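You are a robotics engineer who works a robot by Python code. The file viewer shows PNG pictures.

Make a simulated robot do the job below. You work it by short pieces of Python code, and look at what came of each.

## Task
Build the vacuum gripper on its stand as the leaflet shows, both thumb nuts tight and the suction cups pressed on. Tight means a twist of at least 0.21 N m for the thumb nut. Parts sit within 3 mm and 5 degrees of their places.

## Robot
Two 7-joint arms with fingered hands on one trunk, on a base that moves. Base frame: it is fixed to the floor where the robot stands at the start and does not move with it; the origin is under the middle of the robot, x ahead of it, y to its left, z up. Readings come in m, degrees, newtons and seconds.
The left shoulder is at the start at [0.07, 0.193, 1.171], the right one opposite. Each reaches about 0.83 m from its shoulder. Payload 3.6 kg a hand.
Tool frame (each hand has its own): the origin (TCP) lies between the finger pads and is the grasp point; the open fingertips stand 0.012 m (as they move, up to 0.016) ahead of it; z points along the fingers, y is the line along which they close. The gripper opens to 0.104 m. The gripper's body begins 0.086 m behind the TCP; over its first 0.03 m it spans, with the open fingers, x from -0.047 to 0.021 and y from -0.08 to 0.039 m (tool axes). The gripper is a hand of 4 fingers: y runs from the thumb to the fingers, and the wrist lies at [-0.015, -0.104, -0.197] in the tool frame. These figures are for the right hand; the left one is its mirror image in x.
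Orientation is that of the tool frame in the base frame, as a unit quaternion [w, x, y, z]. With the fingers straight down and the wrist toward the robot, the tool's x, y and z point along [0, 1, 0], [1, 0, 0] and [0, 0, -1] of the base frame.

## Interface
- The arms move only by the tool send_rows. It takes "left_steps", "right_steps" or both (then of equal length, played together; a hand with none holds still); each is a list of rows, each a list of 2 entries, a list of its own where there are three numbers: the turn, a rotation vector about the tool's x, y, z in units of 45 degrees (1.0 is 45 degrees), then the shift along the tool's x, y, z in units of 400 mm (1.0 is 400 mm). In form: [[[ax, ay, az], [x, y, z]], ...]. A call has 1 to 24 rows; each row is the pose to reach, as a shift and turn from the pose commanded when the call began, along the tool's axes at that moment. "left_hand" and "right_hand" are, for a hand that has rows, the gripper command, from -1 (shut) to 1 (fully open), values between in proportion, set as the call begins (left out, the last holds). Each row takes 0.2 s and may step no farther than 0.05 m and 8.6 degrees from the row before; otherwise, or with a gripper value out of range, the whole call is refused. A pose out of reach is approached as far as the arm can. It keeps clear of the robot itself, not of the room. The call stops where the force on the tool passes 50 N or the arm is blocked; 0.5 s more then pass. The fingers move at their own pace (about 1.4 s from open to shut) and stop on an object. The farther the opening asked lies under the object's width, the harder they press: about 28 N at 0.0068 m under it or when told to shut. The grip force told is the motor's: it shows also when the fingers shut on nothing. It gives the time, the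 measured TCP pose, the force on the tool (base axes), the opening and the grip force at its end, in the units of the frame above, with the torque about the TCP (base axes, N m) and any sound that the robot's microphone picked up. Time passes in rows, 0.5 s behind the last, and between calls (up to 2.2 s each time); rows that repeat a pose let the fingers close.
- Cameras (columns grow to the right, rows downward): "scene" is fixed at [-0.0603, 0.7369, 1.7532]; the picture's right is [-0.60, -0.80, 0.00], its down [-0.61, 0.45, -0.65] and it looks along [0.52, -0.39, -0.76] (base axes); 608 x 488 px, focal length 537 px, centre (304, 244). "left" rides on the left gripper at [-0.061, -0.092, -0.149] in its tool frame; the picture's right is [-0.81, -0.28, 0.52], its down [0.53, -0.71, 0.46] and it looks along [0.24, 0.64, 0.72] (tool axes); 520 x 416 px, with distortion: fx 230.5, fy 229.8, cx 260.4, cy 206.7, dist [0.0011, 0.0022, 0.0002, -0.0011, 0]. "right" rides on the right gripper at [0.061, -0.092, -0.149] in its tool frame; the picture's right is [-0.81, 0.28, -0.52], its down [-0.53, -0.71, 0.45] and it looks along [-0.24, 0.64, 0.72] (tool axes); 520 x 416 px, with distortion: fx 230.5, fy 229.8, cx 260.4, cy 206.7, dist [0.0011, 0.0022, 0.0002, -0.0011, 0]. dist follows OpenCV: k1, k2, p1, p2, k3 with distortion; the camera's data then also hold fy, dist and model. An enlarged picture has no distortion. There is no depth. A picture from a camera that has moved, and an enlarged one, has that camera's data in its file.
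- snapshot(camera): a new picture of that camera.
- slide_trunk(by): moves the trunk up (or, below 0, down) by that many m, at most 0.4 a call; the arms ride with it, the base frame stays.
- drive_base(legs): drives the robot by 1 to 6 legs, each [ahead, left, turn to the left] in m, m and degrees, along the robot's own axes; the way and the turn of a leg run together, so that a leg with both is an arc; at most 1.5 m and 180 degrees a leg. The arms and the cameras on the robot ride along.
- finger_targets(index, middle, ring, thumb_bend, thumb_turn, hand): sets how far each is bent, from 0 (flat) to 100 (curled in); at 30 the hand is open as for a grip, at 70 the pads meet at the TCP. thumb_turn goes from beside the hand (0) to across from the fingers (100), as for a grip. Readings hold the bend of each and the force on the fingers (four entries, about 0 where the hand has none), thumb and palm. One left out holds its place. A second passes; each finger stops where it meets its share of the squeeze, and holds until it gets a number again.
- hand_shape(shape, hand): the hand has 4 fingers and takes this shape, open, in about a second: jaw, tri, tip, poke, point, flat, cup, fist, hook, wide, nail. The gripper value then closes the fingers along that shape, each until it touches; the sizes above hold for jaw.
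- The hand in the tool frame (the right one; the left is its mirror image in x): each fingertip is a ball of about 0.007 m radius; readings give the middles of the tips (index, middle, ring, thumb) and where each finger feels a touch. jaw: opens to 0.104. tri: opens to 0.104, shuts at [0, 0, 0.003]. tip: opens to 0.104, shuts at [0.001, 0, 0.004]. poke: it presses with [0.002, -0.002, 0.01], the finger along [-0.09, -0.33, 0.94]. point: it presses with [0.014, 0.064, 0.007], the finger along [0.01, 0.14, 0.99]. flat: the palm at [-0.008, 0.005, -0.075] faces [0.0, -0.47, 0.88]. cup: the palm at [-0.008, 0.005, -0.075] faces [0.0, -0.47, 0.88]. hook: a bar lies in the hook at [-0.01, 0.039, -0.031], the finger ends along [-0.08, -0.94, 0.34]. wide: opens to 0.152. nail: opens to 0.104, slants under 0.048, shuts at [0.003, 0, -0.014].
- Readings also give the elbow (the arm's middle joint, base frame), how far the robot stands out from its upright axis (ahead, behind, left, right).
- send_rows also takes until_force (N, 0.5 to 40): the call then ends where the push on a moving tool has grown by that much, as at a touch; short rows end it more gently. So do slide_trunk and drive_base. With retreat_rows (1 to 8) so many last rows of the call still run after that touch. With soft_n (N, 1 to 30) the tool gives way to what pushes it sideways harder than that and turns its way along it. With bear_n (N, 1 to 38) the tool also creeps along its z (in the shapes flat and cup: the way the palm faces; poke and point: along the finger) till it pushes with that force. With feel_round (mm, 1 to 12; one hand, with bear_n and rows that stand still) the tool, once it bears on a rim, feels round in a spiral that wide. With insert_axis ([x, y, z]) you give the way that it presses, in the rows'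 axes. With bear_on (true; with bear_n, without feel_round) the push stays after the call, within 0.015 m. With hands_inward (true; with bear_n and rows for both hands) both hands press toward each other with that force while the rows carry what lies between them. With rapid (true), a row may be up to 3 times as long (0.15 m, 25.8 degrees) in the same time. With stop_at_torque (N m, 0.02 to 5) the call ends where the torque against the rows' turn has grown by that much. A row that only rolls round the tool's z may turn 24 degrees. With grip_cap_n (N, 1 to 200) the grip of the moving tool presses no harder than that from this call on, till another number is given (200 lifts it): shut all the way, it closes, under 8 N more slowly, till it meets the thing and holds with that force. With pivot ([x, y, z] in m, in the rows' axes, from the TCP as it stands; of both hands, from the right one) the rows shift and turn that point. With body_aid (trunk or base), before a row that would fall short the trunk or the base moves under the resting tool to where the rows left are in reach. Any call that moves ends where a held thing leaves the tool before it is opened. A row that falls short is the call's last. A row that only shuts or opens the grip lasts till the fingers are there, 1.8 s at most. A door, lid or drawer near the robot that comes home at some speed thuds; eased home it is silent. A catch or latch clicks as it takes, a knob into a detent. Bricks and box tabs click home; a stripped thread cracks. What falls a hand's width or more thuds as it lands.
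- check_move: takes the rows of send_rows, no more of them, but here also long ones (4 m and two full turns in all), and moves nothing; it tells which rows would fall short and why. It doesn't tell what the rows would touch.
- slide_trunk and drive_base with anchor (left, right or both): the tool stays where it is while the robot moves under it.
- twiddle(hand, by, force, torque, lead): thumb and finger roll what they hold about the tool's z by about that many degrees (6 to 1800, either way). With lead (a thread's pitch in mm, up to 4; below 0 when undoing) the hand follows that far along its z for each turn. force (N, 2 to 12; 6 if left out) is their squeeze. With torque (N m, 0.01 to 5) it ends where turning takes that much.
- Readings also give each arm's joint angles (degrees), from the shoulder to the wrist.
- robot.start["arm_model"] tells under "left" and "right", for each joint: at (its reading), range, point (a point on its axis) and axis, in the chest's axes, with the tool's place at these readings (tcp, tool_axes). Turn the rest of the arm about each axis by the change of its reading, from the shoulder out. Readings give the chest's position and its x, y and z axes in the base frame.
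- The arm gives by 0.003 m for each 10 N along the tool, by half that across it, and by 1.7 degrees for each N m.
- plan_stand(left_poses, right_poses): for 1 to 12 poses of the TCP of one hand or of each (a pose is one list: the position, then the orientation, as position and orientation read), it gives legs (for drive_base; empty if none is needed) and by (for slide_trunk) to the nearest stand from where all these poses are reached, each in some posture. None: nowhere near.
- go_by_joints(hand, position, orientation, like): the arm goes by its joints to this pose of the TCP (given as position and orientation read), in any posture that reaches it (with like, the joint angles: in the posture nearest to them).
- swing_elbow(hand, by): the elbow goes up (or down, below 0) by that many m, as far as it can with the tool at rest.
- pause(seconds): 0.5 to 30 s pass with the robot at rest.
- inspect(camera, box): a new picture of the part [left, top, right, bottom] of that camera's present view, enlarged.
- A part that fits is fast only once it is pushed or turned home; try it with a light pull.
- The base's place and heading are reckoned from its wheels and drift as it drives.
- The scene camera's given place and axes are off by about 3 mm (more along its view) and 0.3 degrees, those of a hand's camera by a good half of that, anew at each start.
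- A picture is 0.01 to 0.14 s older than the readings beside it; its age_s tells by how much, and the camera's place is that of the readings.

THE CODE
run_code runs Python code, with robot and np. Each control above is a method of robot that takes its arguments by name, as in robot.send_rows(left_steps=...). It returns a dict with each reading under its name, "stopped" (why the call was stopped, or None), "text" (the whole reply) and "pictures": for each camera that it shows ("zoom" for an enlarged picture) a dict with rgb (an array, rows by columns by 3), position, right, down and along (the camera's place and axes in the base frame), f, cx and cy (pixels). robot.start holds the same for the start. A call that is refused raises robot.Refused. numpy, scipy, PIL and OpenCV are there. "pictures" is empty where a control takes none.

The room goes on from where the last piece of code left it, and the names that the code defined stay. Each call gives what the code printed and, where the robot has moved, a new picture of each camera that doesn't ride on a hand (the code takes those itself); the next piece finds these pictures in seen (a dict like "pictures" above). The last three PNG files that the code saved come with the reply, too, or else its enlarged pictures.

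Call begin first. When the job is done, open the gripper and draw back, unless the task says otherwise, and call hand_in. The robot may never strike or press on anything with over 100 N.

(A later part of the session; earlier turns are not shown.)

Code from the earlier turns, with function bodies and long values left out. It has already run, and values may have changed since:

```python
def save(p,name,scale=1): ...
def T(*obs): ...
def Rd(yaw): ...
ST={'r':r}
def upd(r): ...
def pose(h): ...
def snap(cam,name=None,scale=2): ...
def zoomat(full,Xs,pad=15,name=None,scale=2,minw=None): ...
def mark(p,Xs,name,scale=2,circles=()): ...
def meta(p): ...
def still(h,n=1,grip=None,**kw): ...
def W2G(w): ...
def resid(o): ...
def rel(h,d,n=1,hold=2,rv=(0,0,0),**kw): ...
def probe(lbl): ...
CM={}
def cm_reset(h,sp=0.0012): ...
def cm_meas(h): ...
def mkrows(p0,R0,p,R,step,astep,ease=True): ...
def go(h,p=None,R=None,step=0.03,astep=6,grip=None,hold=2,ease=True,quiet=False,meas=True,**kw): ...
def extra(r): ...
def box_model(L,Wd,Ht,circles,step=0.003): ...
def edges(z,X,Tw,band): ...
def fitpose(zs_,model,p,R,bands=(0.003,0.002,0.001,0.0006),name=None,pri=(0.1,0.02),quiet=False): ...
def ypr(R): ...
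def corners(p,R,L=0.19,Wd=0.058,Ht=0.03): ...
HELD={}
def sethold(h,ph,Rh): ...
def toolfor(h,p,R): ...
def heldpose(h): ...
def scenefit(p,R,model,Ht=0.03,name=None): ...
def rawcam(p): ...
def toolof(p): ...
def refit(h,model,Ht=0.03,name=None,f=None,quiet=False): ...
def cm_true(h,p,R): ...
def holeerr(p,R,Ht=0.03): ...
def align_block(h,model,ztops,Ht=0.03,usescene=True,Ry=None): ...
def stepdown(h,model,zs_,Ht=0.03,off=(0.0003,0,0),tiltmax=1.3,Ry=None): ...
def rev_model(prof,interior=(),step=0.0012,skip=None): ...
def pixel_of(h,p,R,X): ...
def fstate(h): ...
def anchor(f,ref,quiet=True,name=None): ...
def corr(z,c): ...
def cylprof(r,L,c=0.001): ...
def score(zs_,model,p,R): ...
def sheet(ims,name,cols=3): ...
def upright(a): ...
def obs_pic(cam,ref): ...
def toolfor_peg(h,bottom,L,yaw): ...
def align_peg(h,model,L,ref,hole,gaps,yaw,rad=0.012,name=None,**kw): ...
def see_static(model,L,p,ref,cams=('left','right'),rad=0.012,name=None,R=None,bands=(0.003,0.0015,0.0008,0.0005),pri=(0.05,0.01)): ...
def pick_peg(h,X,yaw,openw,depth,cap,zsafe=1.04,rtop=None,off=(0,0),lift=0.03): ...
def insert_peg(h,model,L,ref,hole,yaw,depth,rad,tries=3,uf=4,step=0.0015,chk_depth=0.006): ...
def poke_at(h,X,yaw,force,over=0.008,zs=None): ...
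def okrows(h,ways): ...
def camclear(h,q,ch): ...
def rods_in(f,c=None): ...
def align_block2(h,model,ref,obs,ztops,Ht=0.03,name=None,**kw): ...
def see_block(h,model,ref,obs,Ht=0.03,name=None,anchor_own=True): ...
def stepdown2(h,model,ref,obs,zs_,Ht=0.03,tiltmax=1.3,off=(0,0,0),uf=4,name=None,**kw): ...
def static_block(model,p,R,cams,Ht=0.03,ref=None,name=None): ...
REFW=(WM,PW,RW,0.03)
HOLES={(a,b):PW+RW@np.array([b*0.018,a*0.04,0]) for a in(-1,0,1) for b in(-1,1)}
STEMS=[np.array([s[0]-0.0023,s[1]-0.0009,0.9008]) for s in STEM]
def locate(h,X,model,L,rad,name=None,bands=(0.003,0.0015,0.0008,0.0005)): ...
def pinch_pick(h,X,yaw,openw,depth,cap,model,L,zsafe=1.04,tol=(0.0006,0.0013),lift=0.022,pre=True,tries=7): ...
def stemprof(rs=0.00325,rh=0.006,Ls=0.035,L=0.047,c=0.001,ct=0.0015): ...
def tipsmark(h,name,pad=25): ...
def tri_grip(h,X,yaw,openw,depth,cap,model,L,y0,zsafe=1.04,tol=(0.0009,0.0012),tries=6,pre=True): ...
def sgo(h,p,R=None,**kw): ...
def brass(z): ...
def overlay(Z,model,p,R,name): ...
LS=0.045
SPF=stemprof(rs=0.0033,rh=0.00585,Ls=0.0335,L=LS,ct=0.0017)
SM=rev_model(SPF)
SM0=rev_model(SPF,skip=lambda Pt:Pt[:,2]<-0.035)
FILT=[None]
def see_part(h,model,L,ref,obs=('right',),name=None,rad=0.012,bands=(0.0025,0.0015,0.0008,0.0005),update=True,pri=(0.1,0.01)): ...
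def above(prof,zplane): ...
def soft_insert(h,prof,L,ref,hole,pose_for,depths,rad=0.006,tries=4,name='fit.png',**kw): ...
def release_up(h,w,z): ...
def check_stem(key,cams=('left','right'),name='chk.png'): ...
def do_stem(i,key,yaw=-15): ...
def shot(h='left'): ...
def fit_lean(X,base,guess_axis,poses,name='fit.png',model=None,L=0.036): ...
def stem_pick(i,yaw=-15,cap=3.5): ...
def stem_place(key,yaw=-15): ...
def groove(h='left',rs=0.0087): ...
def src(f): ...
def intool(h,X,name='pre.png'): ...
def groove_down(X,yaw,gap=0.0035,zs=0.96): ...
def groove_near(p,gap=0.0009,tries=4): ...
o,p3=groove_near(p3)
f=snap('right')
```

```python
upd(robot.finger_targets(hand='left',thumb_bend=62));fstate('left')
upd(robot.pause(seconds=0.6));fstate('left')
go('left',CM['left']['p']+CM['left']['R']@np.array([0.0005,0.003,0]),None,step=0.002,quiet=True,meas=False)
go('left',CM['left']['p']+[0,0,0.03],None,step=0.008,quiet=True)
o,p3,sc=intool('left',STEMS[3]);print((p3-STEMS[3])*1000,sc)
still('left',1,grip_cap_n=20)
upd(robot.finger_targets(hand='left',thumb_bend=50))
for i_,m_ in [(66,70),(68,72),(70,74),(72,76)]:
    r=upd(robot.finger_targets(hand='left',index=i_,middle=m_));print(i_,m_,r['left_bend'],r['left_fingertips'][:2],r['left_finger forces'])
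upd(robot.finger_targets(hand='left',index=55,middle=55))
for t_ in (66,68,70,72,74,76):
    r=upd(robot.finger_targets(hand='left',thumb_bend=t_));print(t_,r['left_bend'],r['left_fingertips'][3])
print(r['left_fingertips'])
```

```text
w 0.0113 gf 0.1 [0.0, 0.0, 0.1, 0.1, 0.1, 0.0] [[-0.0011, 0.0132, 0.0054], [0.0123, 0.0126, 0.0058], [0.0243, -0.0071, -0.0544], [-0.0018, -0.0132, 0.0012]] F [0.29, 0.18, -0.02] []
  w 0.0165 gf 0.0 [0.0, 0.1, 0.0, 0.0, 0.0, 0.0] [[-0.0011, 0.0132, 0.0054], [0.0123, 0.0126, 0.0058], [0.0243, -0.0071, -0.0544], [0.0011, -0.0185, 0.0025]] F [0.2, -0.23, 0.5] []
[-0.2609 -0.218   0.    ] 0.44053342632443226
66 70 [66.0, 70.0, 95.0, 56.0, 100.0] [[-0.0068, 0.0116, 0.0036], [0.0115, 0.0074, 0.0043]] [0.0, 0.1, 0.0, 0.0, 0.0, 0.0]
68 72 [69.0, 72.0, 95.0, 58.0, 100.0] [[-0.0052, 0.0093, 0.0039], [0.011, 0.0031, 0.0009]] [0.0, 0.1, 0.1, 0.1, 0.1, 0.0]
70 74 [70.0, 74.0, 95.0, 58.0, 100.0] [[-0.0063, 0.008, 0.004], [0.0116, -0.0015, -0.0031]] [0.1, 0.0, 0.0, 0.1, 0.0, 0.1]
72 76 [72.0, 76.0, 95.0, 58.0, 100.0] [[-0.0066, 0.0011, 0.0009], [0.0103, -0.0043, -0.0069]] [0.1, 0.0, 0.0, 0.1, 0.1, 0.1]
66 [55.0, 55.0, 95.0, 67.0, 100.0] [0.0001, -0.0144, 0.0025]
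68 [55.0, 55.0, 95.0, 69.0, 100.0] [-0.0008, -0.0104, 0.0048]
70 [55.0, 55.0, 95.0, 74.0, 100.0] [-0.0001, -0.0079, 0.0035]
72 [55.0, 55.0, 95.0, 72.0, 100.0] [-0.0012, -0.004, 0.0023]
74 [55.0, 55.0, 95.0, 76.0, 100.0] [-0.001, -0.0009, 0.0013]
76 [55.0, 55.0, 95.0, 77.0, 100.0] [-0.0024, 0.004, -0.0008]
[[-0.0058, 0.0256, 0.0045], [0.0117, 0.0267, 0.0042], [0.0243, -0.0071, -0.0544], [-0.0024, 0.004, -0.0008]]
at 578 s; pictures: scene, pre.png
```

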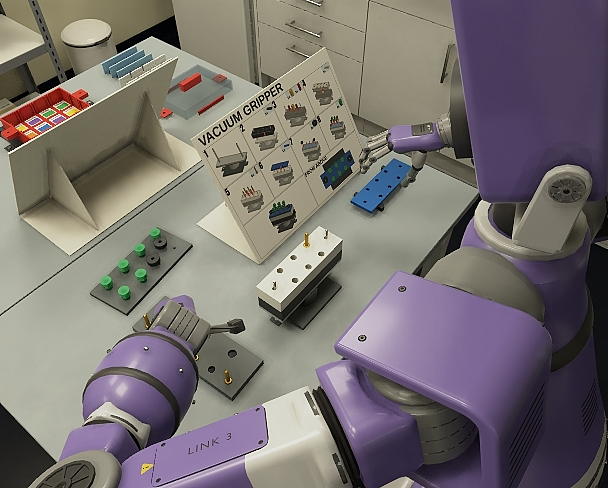

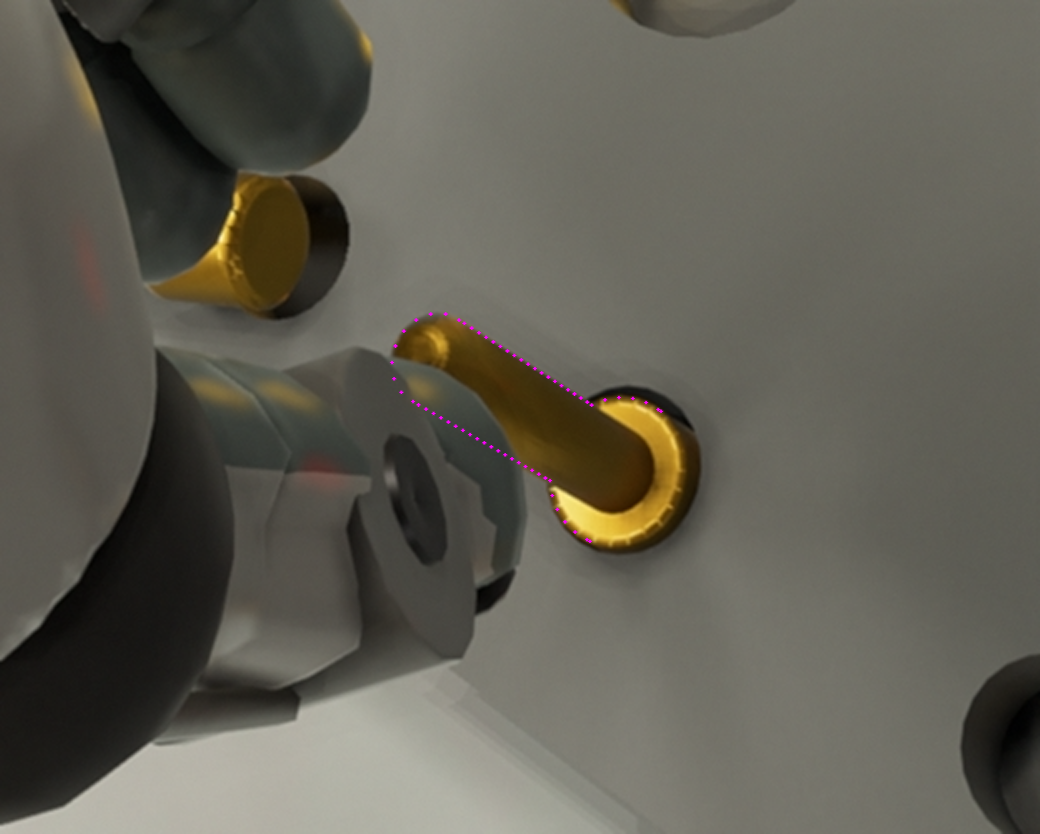

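```python
def make_groove(h='left',w=0.0005,mid=70.5,th=58):
    upd(robot.hand_shape(shape='tip',hand=h));still(h,2,W2G(w),grip_cap_n=20);upd(robot.pause(seconds=0.8));fstate(h)
    upd(robot.finger_targets(hand=h,thumb_bend=th));upd(robot.finger_targets(hand=h,middle=mid));upd(robot.pause(seconds=0.8));fstate(h);print(groove(h))
go('left',CM['left']['p']+[0,0,0.03],None,quiet=True)
make_groove()
```

```text
w 0.0 gf 20.2 [0.1, 0.0, 0.0, 0.0, 0.0, 0.1] [[-0.0017, 0.0023, 0.0032], [0.0086, -0.0029, -0.0574], [0.0248, -0.006, -0.0643], [0.0014, -0.0063, 0.002]] F [-0.14, 0.21, 0.14] []
  w 0.0018 gf 0.0 [0.0, 0.0, 0.1, 0.0, 0.0, 0.1] [[-0.0063, -0.0207, -0.0092], [0.0093, -0.0052, -0.0324], [0.0249, -0.0049, -0.065], [0.0042, -0.0264, 0.0026]] F [0.01, 0.24, -0.01] []
code94:6: RuntimeWarning: invalid value encountered in sqrt
  return m+n*np.sqrt(rs**2-(s/2)**2),n
(array([nan, nan]), array([ 0.7048, -0.7094]))
at 588 s; pictures: scene
```

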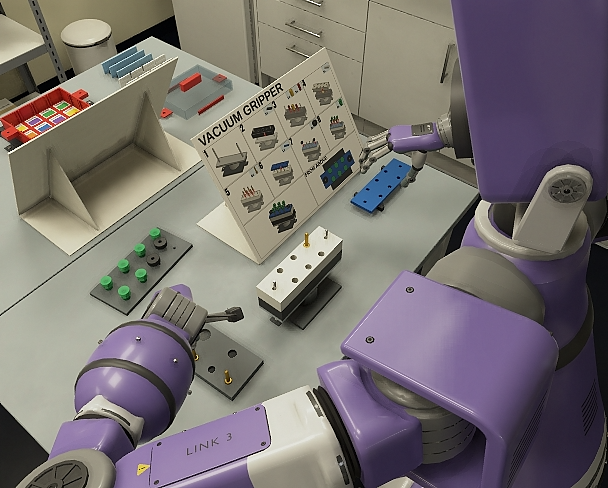

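```python
def make_groove(h='left',w=0.004,mid=70,th=58):
    upd(robot.hand_shape(shape='tip',hand=h));still(h,2,W2G(w),grip_cap_n=20);upd(robot.pause(seconds=0.8));fstate(h)
    upd(robot.finger_targets(hand=h,thumb_bend=th,middle=mid));upd(robot.pause(seconds=1.5));fstate(h);print(groove(h),ST['r'][h+'_bend'])
make_groove()
```

```text
w 0.0141 gf 0.1 [0.0, 0.0, 0.0, 0.0, 0.0, 0.0] [[-0.0005, 0.0176, 0.0035], [0.0091, -0.0044, -0.0472], [0.025, -0.0074, -0.0554], [-0.0012, -0.0101, 0.003]] F [-0.08, -0.28, 0.14] []
  w 0.0205 gf 0.0 [0.1, 0.1, 0.0, 0.0, 0.0, 0.0] [[-0.0009, 0.0121, 0.0042], [0.0097, -0.0033, -0.0105], [0.025, -0.0074, -0.0554], [0.0015, -0.0243, 0.003]] F [-0.24, 0.13, -0.05] []
(array([nan, nan]), array([-0.8237, -0.567 ])) [65.0, 77.0, 95.0, 58.0, 100.0]
at 598 s; pictures: scene
```

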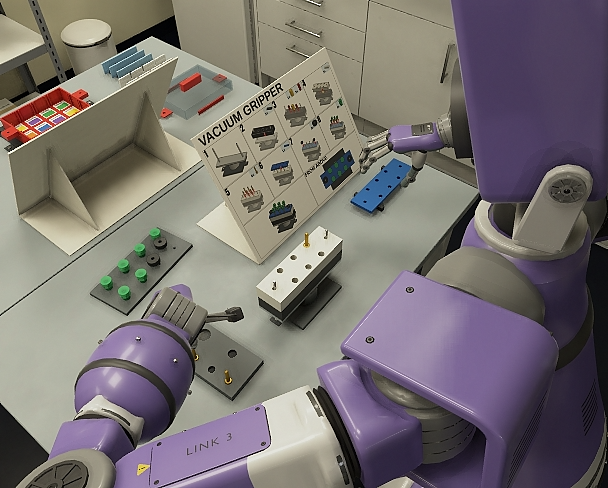

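```python
def settle(h,n=10,dt=0.7):
    t0=np.array(ST['r'][h+'_fingertips'])
    for i in range(n):
        upd(robot.pause(seconds=dt));t1=np.array(ST['r'][h+'_fingertips'])
        if np.abs(t1-t0).max()<0.0006: break
        t0=t1
def make_groove(h='left',w=0.004,mid=70,th=58):
    upd(robot.hand_shape(shape='tip',hand=h));still(h,2,W2G(w),grip_cap_n=20);settle(h);fstate(h)
    upd(robot.finger_targets(hand=h,thumb_bend=th,middle=mid));settle(h);fstate(h);print(groove(h),ST['r'][h+'_bend'])
make_groove()
```

```text
w 0.0042 gf 0.0 [0.0, 0.0, 0.1, 0.0, 0.0, 0.1] [[-0.0004, 0.0094, 0.0039], [0.0084, -0.0046, -0.0469], [0.0252, -0.0072, -0.0545], [0.0, -0.01, 0.003]] F [0.15, 0.22, 0.09] []
  w 0.0191 gf 0.1 [0.0, 0.0, 0.0, 0.0, 0.0, 0.1] [[-0.0016, 0.0089, 0.0041], [0.0107, 0.0065, 0.0043], [0.0252, -0.0072, -0.0545], [0.0022, -0.0239, 0.0022]] F [-0.32, 0.37, 0.33] []
(array([0.0034, 0.0018]), array([-0.1915, -0.9815])) [67.0, 70.0, 95.0, 58.0, 100.0]
at 614 s; pictures: scene
```

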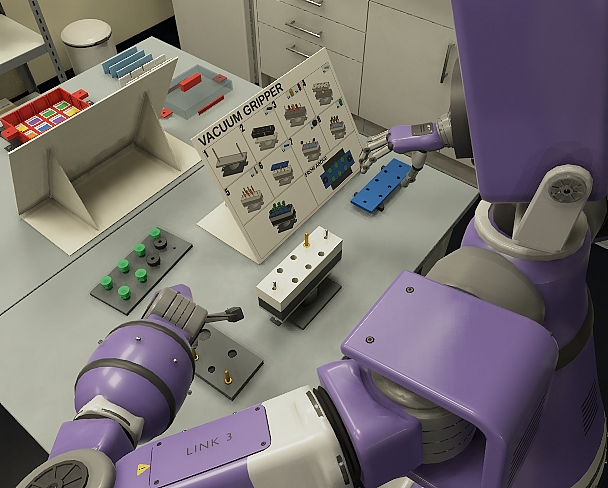

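```python
p3=groove_down(STEMS[3],-15,gap=0.004)
o,p3=groove_near(p3,gap=0.0024)
def groove_close(h='left',cap=3.5,th=73,mid=71):
    upd(robot.finger_targets(hand=h,thumb_bend=65));still(h,1,grip_cap_n=cap)
    upd(robot.finger_targets(hand=h,thumb_bend=th,middle=mid));settle(h);fstate(h);print('  touch',ST['r'][h+'_touch'],ST['r'][h+'_bend'])
groove_close();tipsmark('left','a.png')
```

```text
seen [-1.4 -1.   0. ] in tool-want [ 0.5 -0.5 21.1] 0.57
  down: in tool-groove [ 0.6 -3.3 -5.9] 0.5 [0.0, 0.0, 0.1, 0.0, 0.0, 0.0]
  near: in tool-groove [ 0.1 -2.3 -6.2] 0.5 [0.0, 0.0, 0.0, 0.0, 0.1, 0.1]
  w 0.0028 gf 2.1 [1.2, 1.3, 0.0, 0.1, 1.8, 0.1] [[-0.0002, 0.01, 0.0049], [0.0114, 0.0055, 0.0017], [0.0252, -0.0072, -0.0545], [-0.0011, -0.0074, 0.0034]] F [0.17, -0.04, 0.44] []
  touch [[0.0028, 0.0055, 0.0029], [0.0061, 0.0039, 0.0022], None, [0.0009, -0.0015, 0.0031]] [66.0, 71.0, 95.0, 69.0, 100.0]
at 624 s; pictures: scene, pre.png, a.png
```

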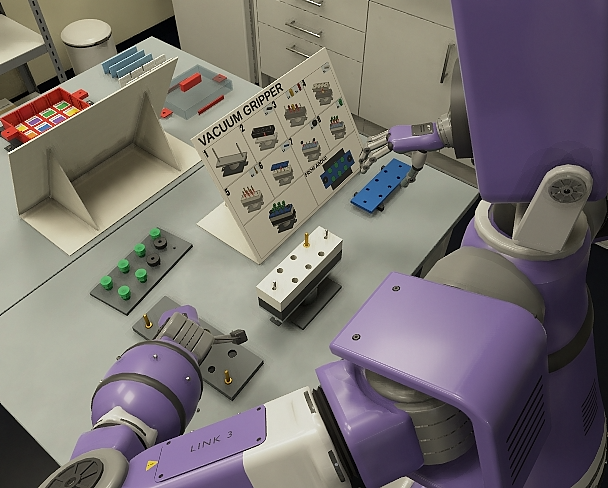

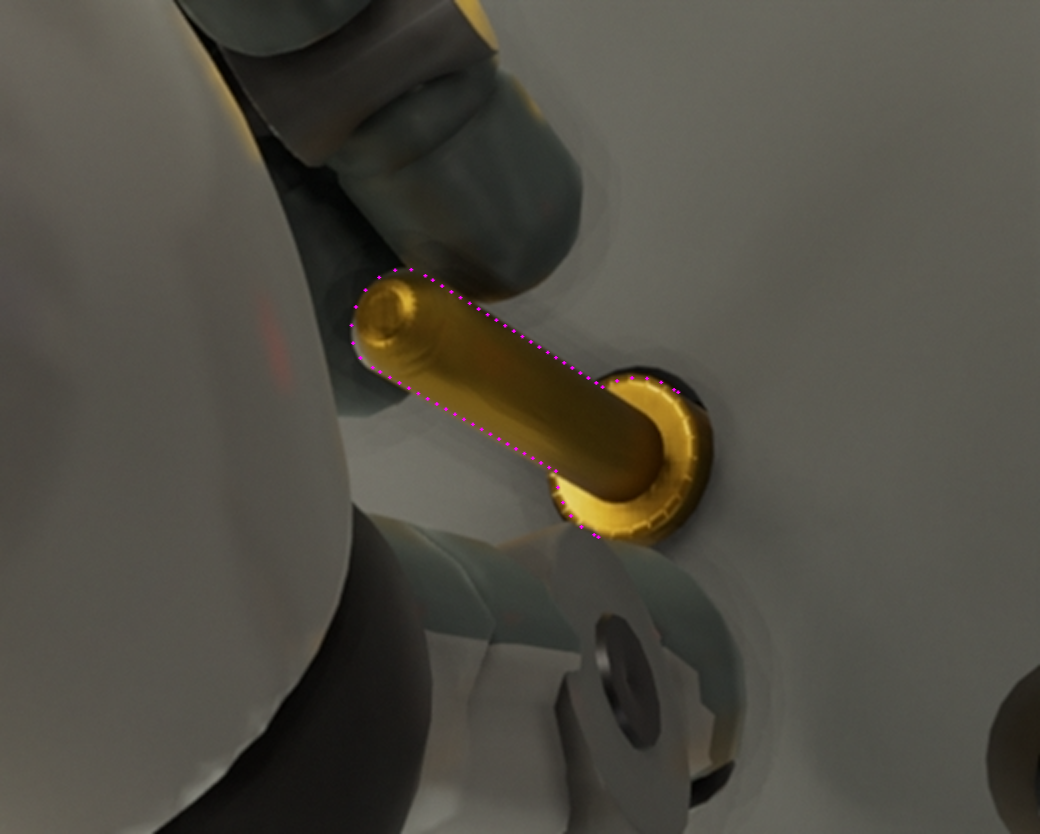

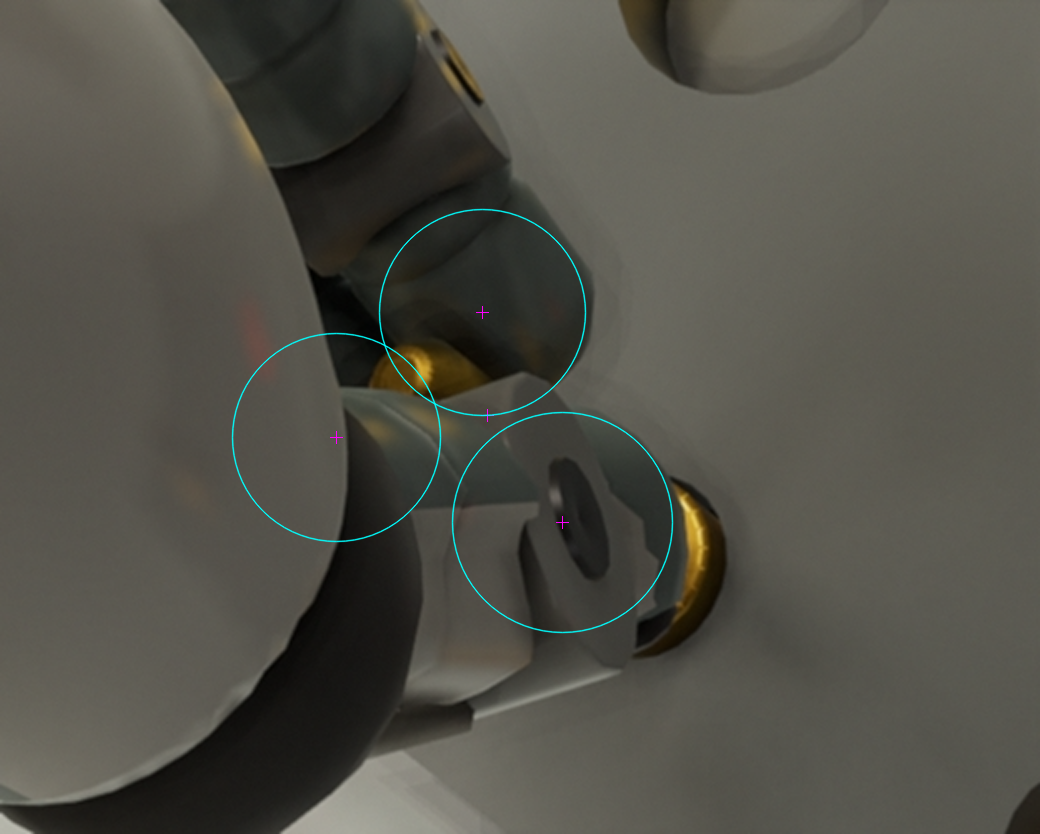

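```python
def held_ok(h='left'):
    ff=ST['r'][h+'_finger forces'];return min(max(ff[0],ff[1]),ff[4])>0.6
def groove_lift(o):
    h='left';HELD[h]=(np.array([0.003,0.001,o[2]]),pose(h)[1].T)
    r=go(h,CM[h]['p']+[0,0,0.018],None,step=0.002,quiet=True,ease=False);fstate(h)
    if r['stopped'] or not held_ok(): print('LOST?');tipsmark(h,'a.png');return False
    return True
def stem_over(key,yaw=-15,gaps=(0.018,0.012)):
    Y=HOLES[key];FILT[0]=brass
    c=CM['left']['p'];sgo('left',(c[0]+0.01,c[1],1.055),None,quiet=True,step=0.025)
    sgo('left',(Y[0],Y[1],1.055),yaw,quiet=True,step=0.025);fstate('left')
    return align_peg('left',SM,LS,REFW,Y,gaps,yaw,rad=0.006,name='a.png',bands=(0.004,0.0025,0.0015,0.0008,0.0005))
if groove_lift(o): stem_over((0,1))
```

```text
w 0.0028 gf 1.7 [1.2, 1.2, 0.1, 0.0, 1.8, 0.1] [[-0.0002, 0.01, 0.0049], [0.0114, 0.0055, 0.0017], [0.0252, -0.0072, -0.0545], [-0.0011, -0.0074, 0.0034]] F [-0.05, 0.23, -0.19] []
  w 0.0029 gf 1.5 [1.1, 1.4, 0.0, 0.0, 1.7, 0.0] [[-0.0002, 0.01, 0.0049], [0.0114, 0.0055, 0.0017], [0.0252, -0.0072, -0.0545], [-0.0011, -0.0074, 0.0034]] F [0.11, -0.42, 0.28] []
  gap 18: bottom-hole [-0.7  2.2 17.6] tilt [ 3.  -5.2] score [0.11, 0.48] inhand [ 2.4  2.8 -5.2]
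  gap 12: bottom-hole [-0.8 -0.7 12.6] tilt [-0.1 -1.2] score [0.13, 0.5] inhand [ 1.7  2.7 -5.2]
at 634 s; pictures: scene, a.png
```

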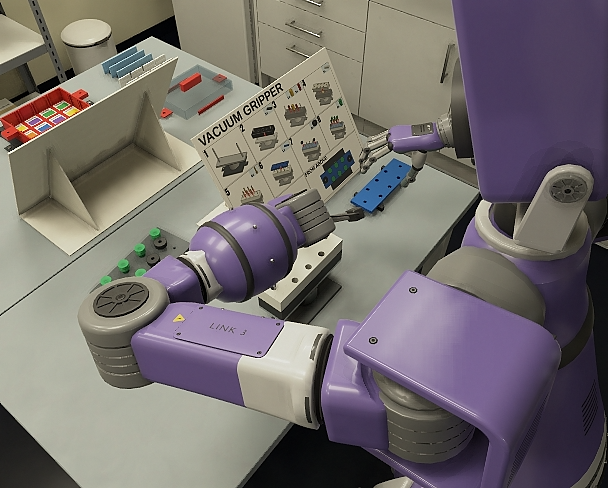

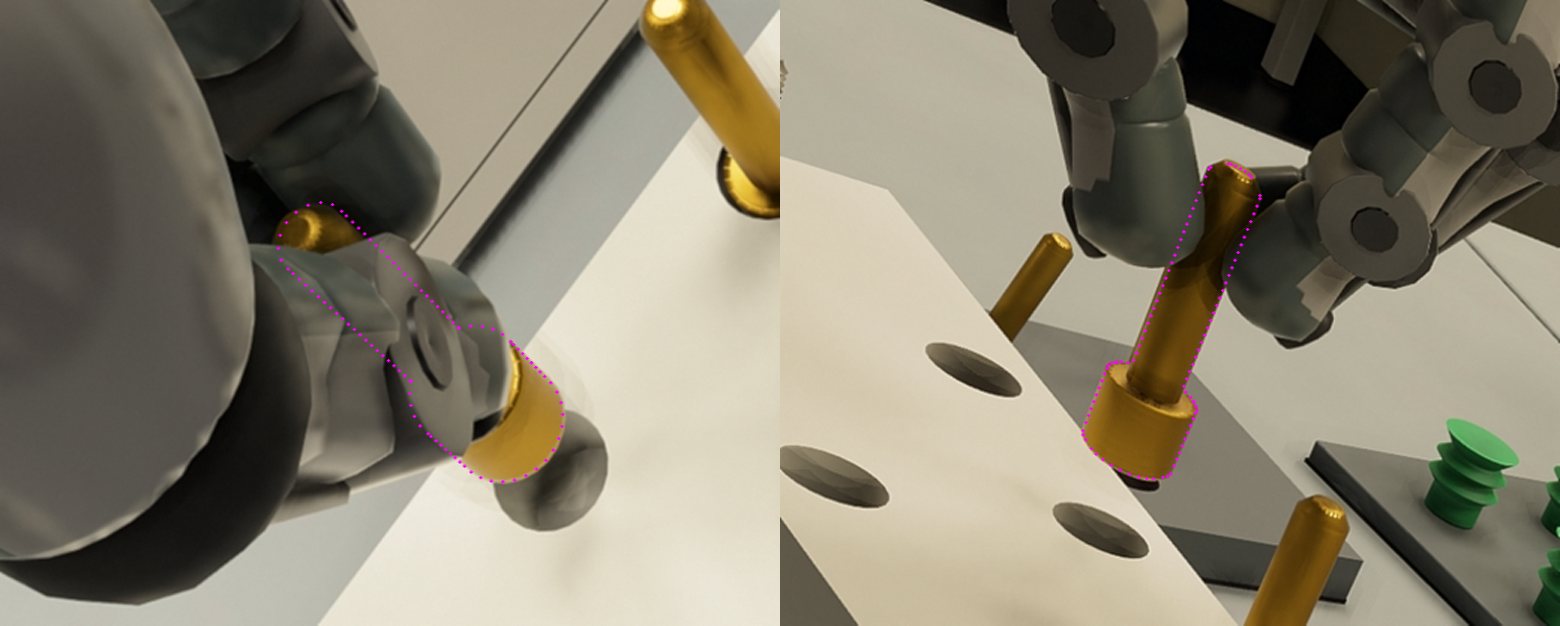

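```python
def stem_in(key,yaw=-15):
    Y=HOLES[key]
    align_peg('left',SM,LS,REFW,Y,[0.008,0.004,0.006,0.003],yaw,rad=0.006,name='a.png')
    if not soft_insert('left',SPF,LS,REFW,Y,lambda b:toolfor_peg('left',b,LS,yaw),[0.002,0.005,0.008]): print('NOT IN');return False
    go('left',*toolfor_peg('left',Y-[0,0,0.0105],LS,yaw),step=0.001,ease=False,meas=False,until_force=2.5,quiet=True);fstate('left')
    return True
stem_in((0,1))
```

```text
gap 8: bottom-hole [ 0.1 -0.7  7.7] tilt [ 0.1 -0.1] score [0.12, 0.51] inhand [ 1.7  2.7 -5.1]
  gap 4: bottom-hole [-0.3 -0.5  3.9] tilt [ 0.1 -0.1] score [0.14, 0.59] inhand [ 1.7  2.7 -5.2]
  gap 6: bottom-hole [-0.9  0.1  6. ] tilt [ 0.1 -0.1] score [0.16, 0.59] inhand [ 1.7  2.7 -5.2]
  gap 3: bottom-hole [-1.1  0.2  3. ] tilt [ 0.1 -0.2] score [0.15, 0.58] inhand [ 1.7  2.7 -5.1]
  depth 2.0: bottom [-0.3  0.4 -1.8] tilt [ 0.1 -0.3] slip [-0.  0.  0.] [0.13, 0.54]
  depth 5.0: bottom [-0.2  0.3 -4.4] tilt [0.5 0.7] slip [ 0.6  0.1 -0.1] [0.05, 0.57]
  depth 8.0: bottom [-0.5 -1.3 -8. ] tilt [0.  0.9] slip [-0.5 -0.2 -0.4] [0.09, 0.62]
  w 0.0029 gf 2.4 [1.1, 1.5, 0.0, 0.1, 1.7, 0.0] [[-0.0002, 0.01, 0.0049], [0.0114, 0.0055, 0.0017], [0.0252, -0.0072, -0.0545], [-0.0011, -0.0074, 0.0034]] F [-0.07, -0.61, -0.12] []
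at 643 s; pictures: scene, a.png, fit.png
```

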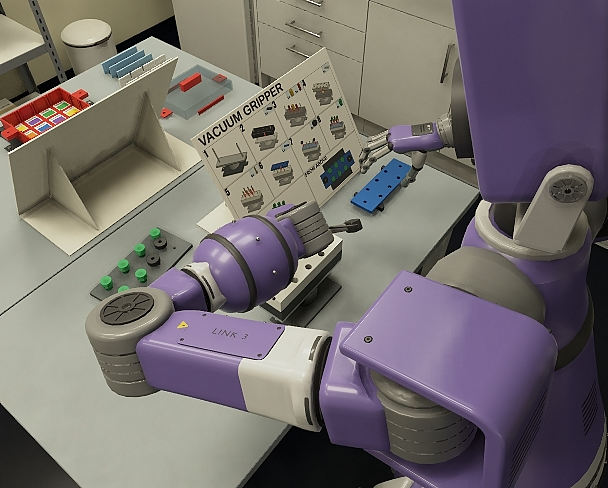

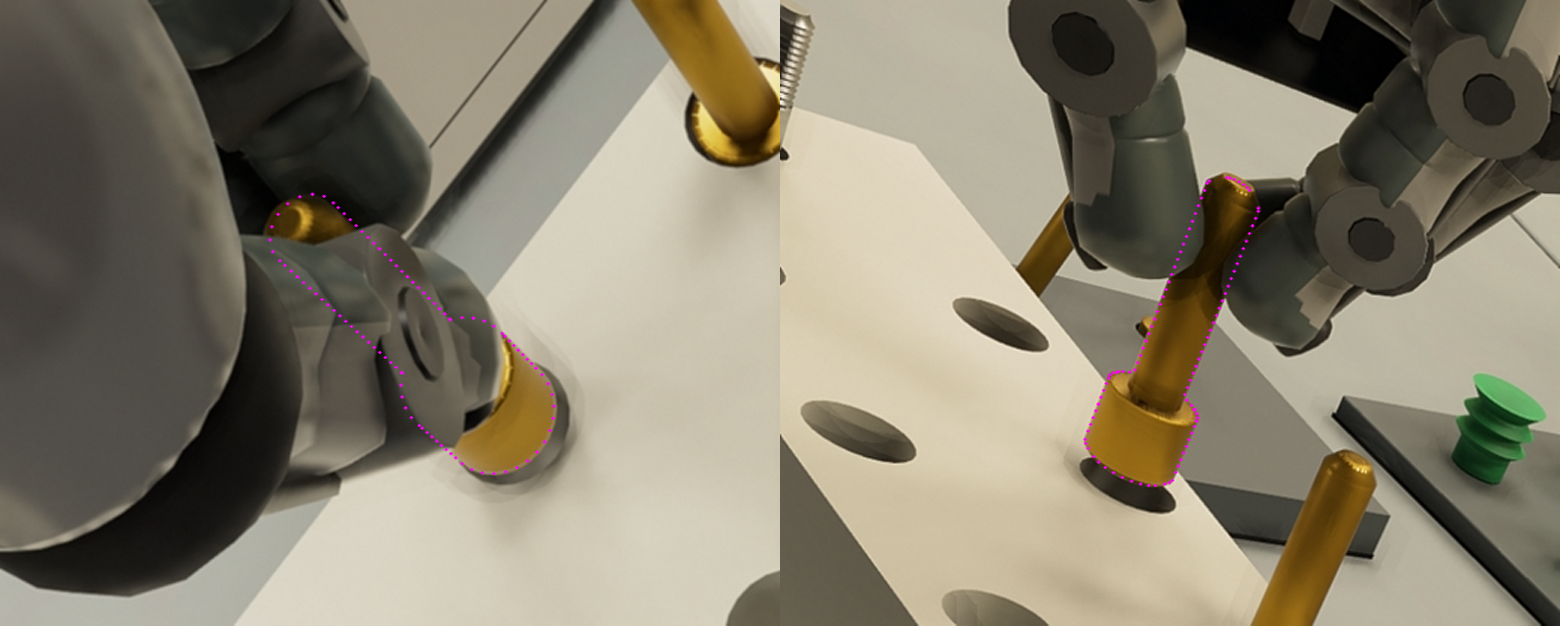

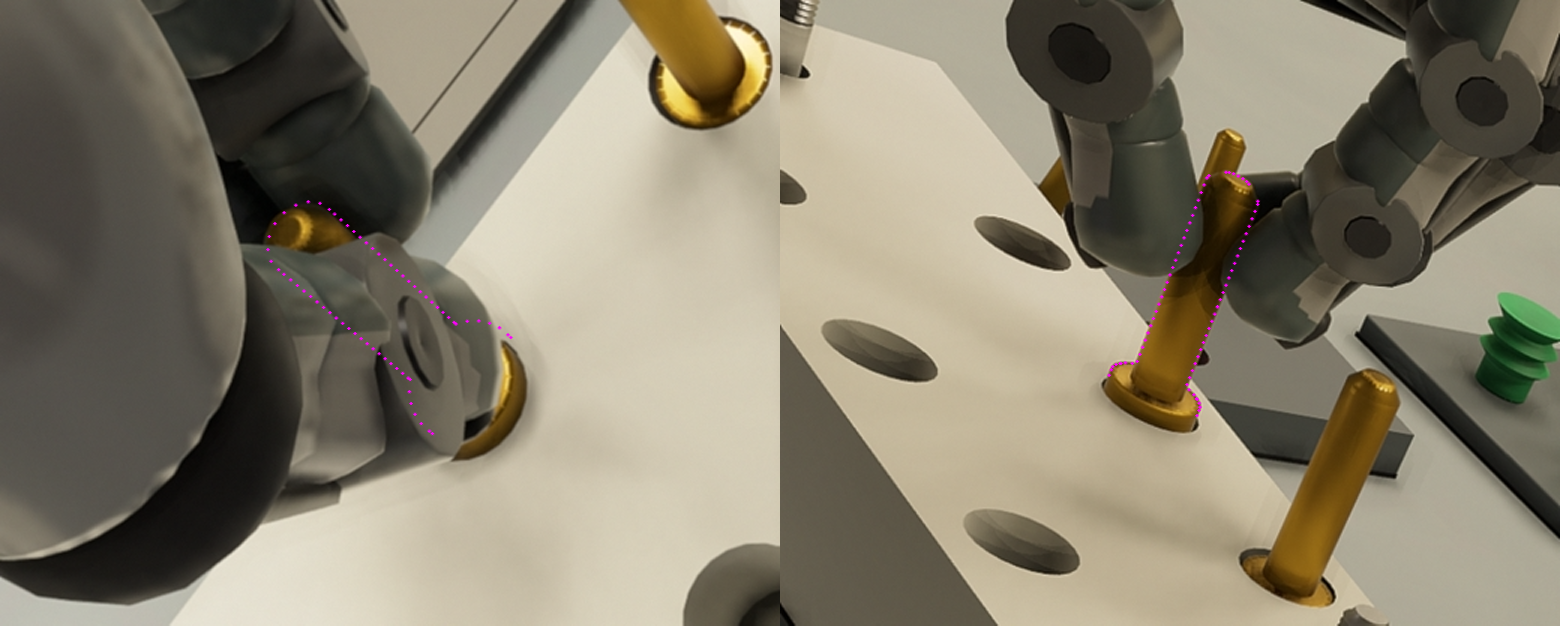

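```python
def groove_release(key,z=1.055):
    h='left';upd(robot.finger_targets(hand=h,thumb_bend=61));settle(h);fstate(h)
    go(h,CM[h]['p']+CM[h]['R']@np.array([0.0007,0.0035,0]),None,step=0.002,quiet=True,meas=False)
    c=CM[h]['p'];go(h,c+[0,0,0.02],None,step=0.006,quiet=True,hold=0,meas=False);go(h,(c[0],c[1],z),None,step=0.02,quiet=True)
    go(h,(0.46,0.42,z),-15,hold=3,quiet=True)
    return check_stem(key)
groove_release((0,1));fstate('left')
```

```text
w 0.015 gf 0.2 [0.0, 0.0, 0.0, 0.0, 0.0, 0.0] [[-0.0008, 0.0099, 0.0038], [0.0119, 0.0053, 0.0038], [0.0252, -0.0072, -0.0545], [0.0012, -0.0199, 0.0028]] F [0.21, -0.03, 0.42] []
 stem (0, 1) top-hole [ 0.2 -0.1 33.3] tilt [0.2 0. ] [0.71, 0.86]
  w 0.015 gf 0.0 [0.0, 0.0, 0.0, 0.1, 0.0, 0.0] [[-0.0008, 0.0099, 0.0038], [0.0119, 0.0053, 0.0038], [0.0252, -0.0072, -0.0545], [0.0012, -0.0199, 0.0028]] F [-0.32, 0.09, -0.06] []
at 651 s; pictures: scene, chk.png
```

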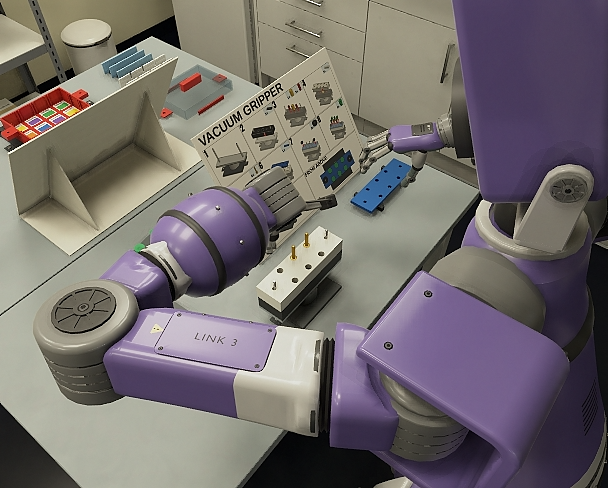

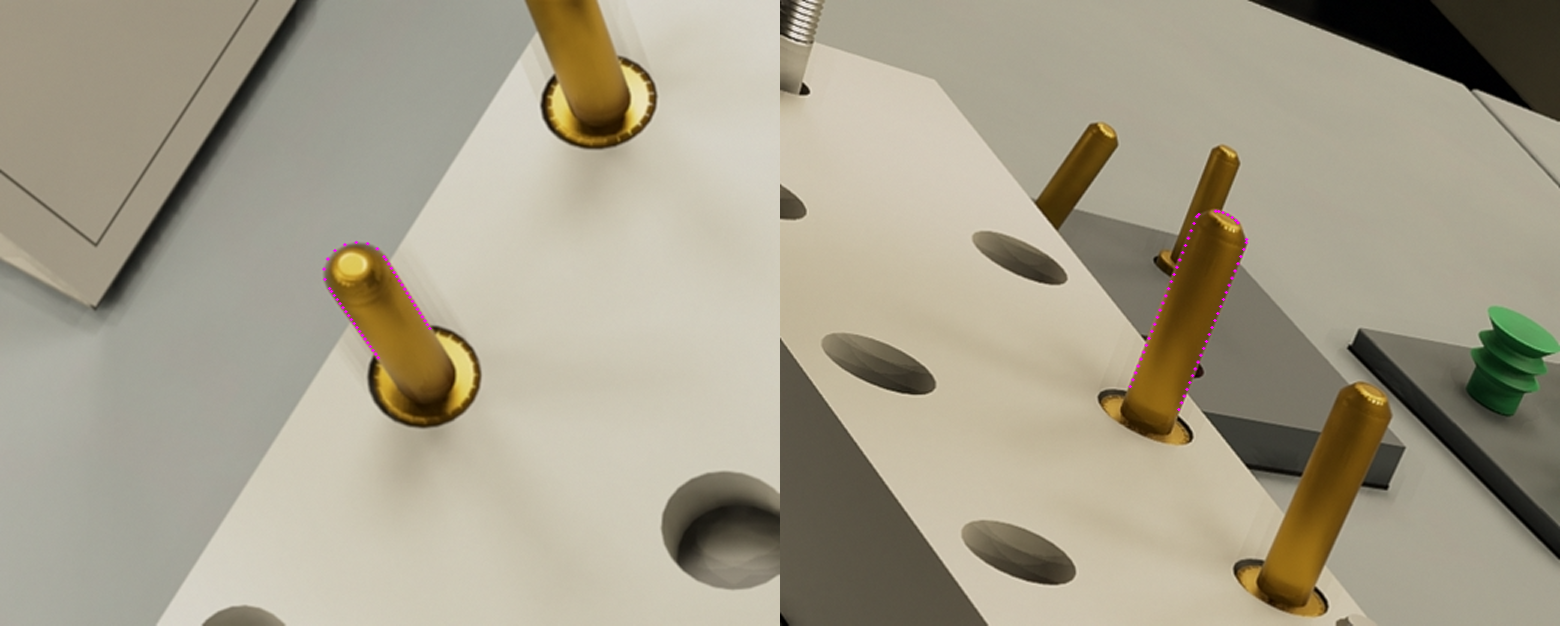

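```python
X=STEMS[1];ZL=[]
still('left',1,grip_cap_n=20);upd(robot.finger_targets(hand='left',thumb_bend=56,middle=70))
sgo('left',(0.50,0.60,1.04),0,quiet=True)
for p_,y_ in [((0.535,0.645,0.945),15),((0.54,0.635,0.945),-30)]:
    sgo('left',p_,y_,quiet=True,hold=3);f=snap('left');ZL.append(zoomat(f,[X,X-[0,0,0.04]],pad=22))
save(ZL[0],'a.png',2);save(ZL[1],'b.png',2)
```

```text
at 659 s; pictures: scene, a.png, b.png
```

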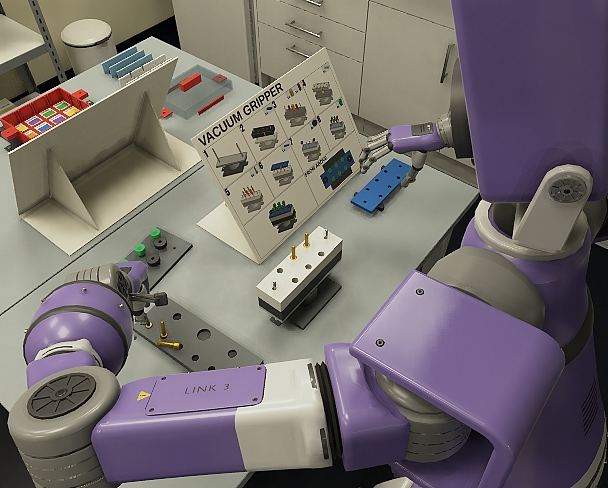

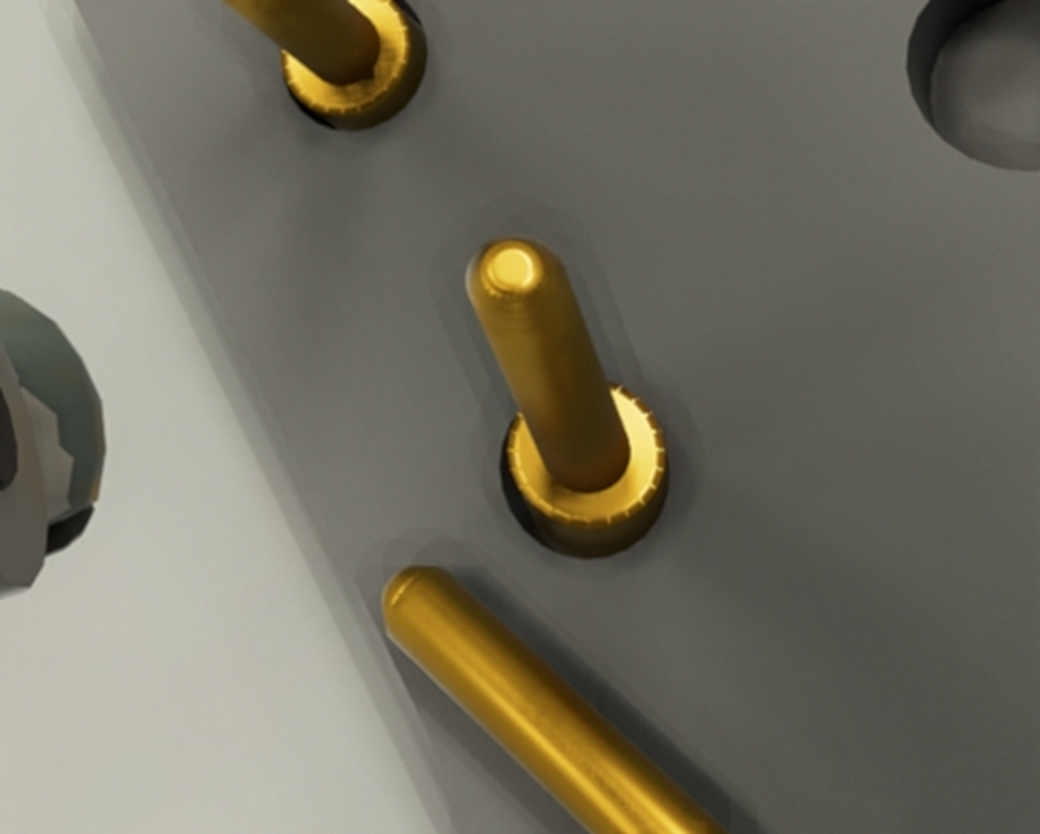

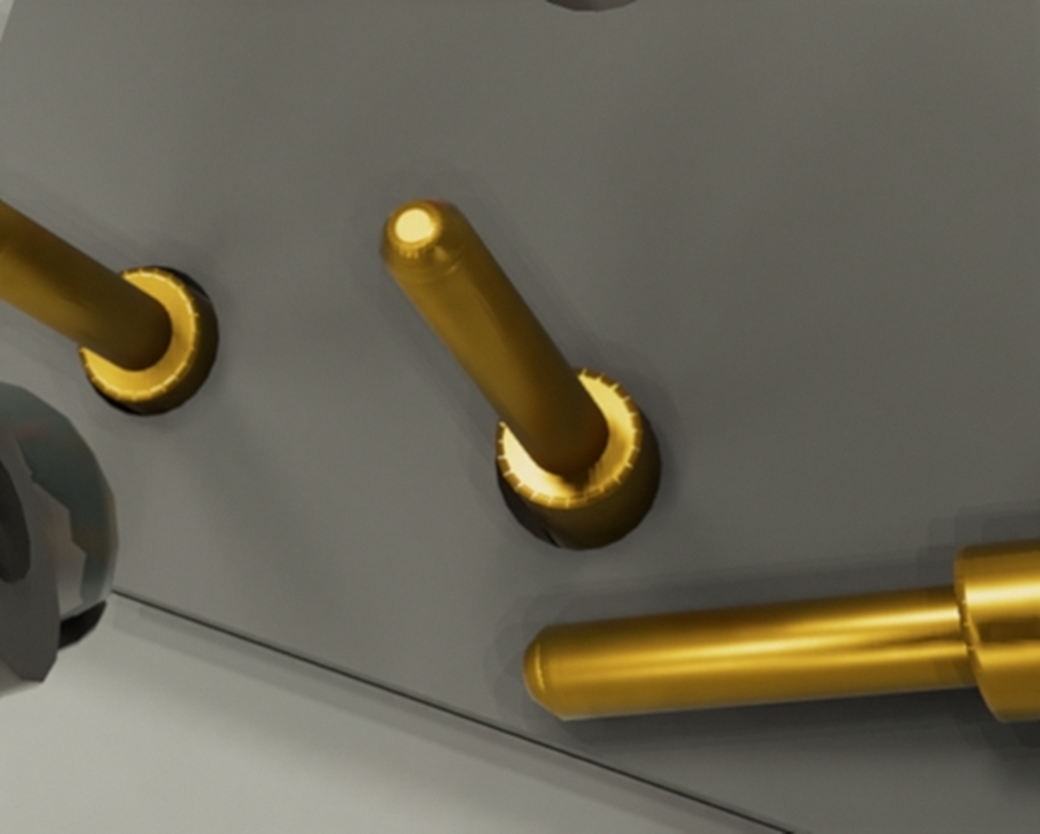

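```python
tipL,e1=T((ZL[0],512,268),(ZL[1],414,226));colL,e2=T((ZL[0],586,453),(ZL[1],569,437));c0,e3=T((ZL[0],346,55),(ZL[1],140,333))
print(tipL,e1,colL,e2,c0,e3,STEMS[0],STEMS[1]);aL=(tipL-colL);print(np.linalg.norm(aL));aL/=np.linalg.norm(aL);print(aL,np.degrees(np.arccos(aL[2])),np.degrees(np.arctan2(aL[1],aL[0])))
Zb=[brass(z) for z in ZL]
pl1,Rl1=fitpose(Zb,SM0,tipL,upright(aL).T,bands=(0.0015,0.0008,0.0005),pri=(0.05,0.002));overlay(Zb,SM0,pl1,Rl1,'fit.png');print(pl1,Rl1[:,2],np.degrees(np.arccos(Rl1[2,2])))
```

```text
[0.5229 0.6174 0.9035] [0.54, 0.54] [0.5178 0.6232 0.8714] [0.55, 0.55] [0.5537 0.6362 0.8717] [0.69, 0.69] [0.5569 0.6367 0.9008] [0.5182 0.6245 0.9008]
0.03302786870929559
[ 0.1556 -0.175   0.9722] 13.544751110389482 -48.34962517854535
fit: 91/109 inliers, rms 0.045 mm
[0.5237 0.6176 0.9028] [ 0.1387 -0.1709  0.9755] 12.714172596970842
at 659 s; pictures: fit.png
```

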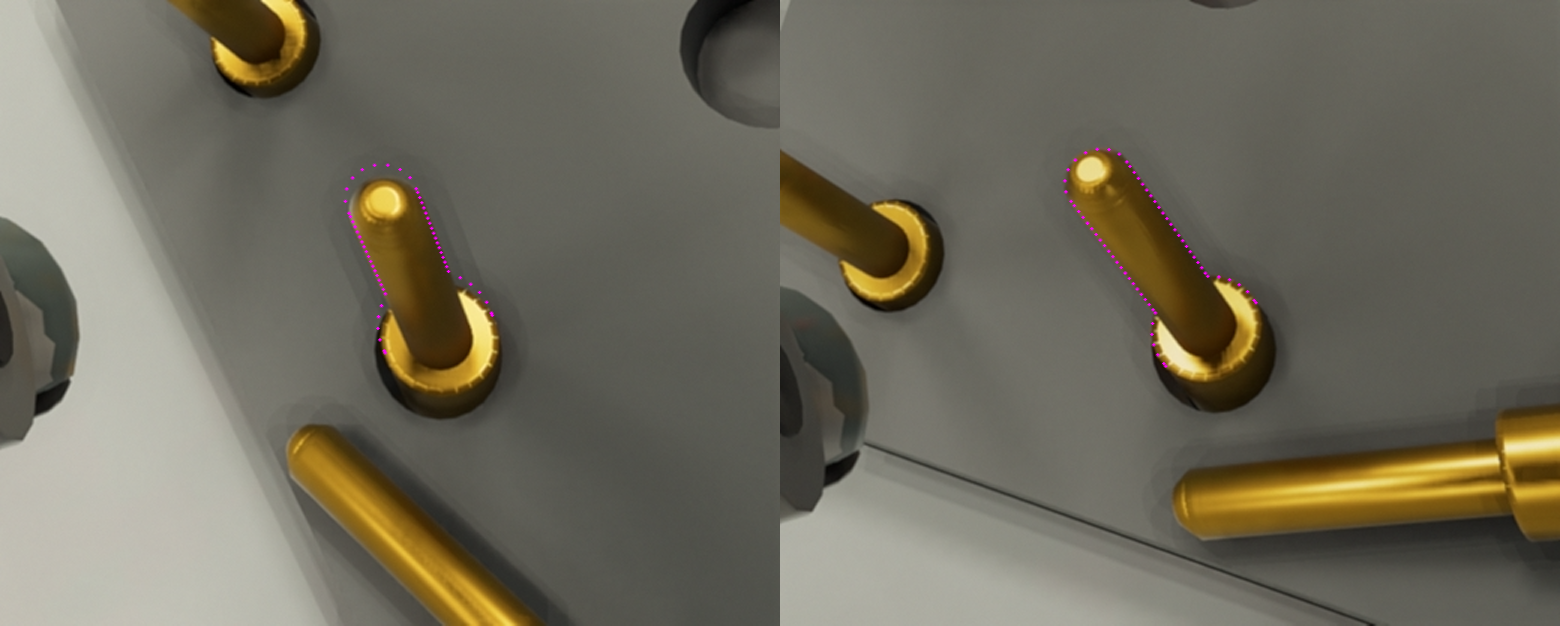

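```python
yaw=-35;g,n=groove();print(g,n)
dirL=np.array([np.cos(np.radians(-49)),np.sin(np.radians(-49)),0]);seat=np.r_[g+n*0.002,0]
def seat_at(X): return np.array(X)-Rd(yaw)@seat
X=STEMS[1].copy()
sgo('left',seat_at(X+dirL*0.013+[0,0,0.025]),yaw,quiet=True)
f=snap('left');pt,Rt_=toolof(f);z=zoomat(f,[X,X-[0,0,0.04]],pad=25);mark(z,[X+dirL*0.009,X,X-[0,0,0.0335]],'a.png')
r=go('left',seat_at(X+dirL*0.013-[0,0,0.006]),yaw,step=0.006,until_force=2,quiet=True);fstate('left')
ims=[]
for d in (0.007,0.004,0.0015):
    r=go('left',seat_at(X+dirL*d-[0,0,0.006]),yaw,step=0.001,ease=False,until_force=2,quiet=True,meas=False);print(d,r['stopped'],r['left_finger forces'])
    f=snap('left');z=zoomat(f,[X,X-[0,0,0.04]],pad=25);ims.append(mark(z,[X,X-[0,0,0.0335]],None))
sheet(ims,'b.png',2)
```

```text
[0.0034 0.0023] [-0.2693 -0.963 ]
  w 0.0208 gf 0.1 [0.0, 0.0, 0.0, 0.1, 0.1, 0.0] [[-0.0008, 0.0099, 0.0038], [0.011, 0.0066, 0.0039], [0.0252, -0.0072, -0.0545], [0.0011, -0.0256, 0.0031]] F [-0.04, 0.02, 0.13] []
0.007 None [0.0, 0.0, 0.0, 0.0, 0.0, 0.0]
0.004 None [0.0, 0.0, 0.0, 0.1, 0.0, 0.0]
0.0015 None [0.0, 0.1, 0.1, 0.0, 0.0, 0.0]
at 666 s; pictures: scene, a.png, b.png
```

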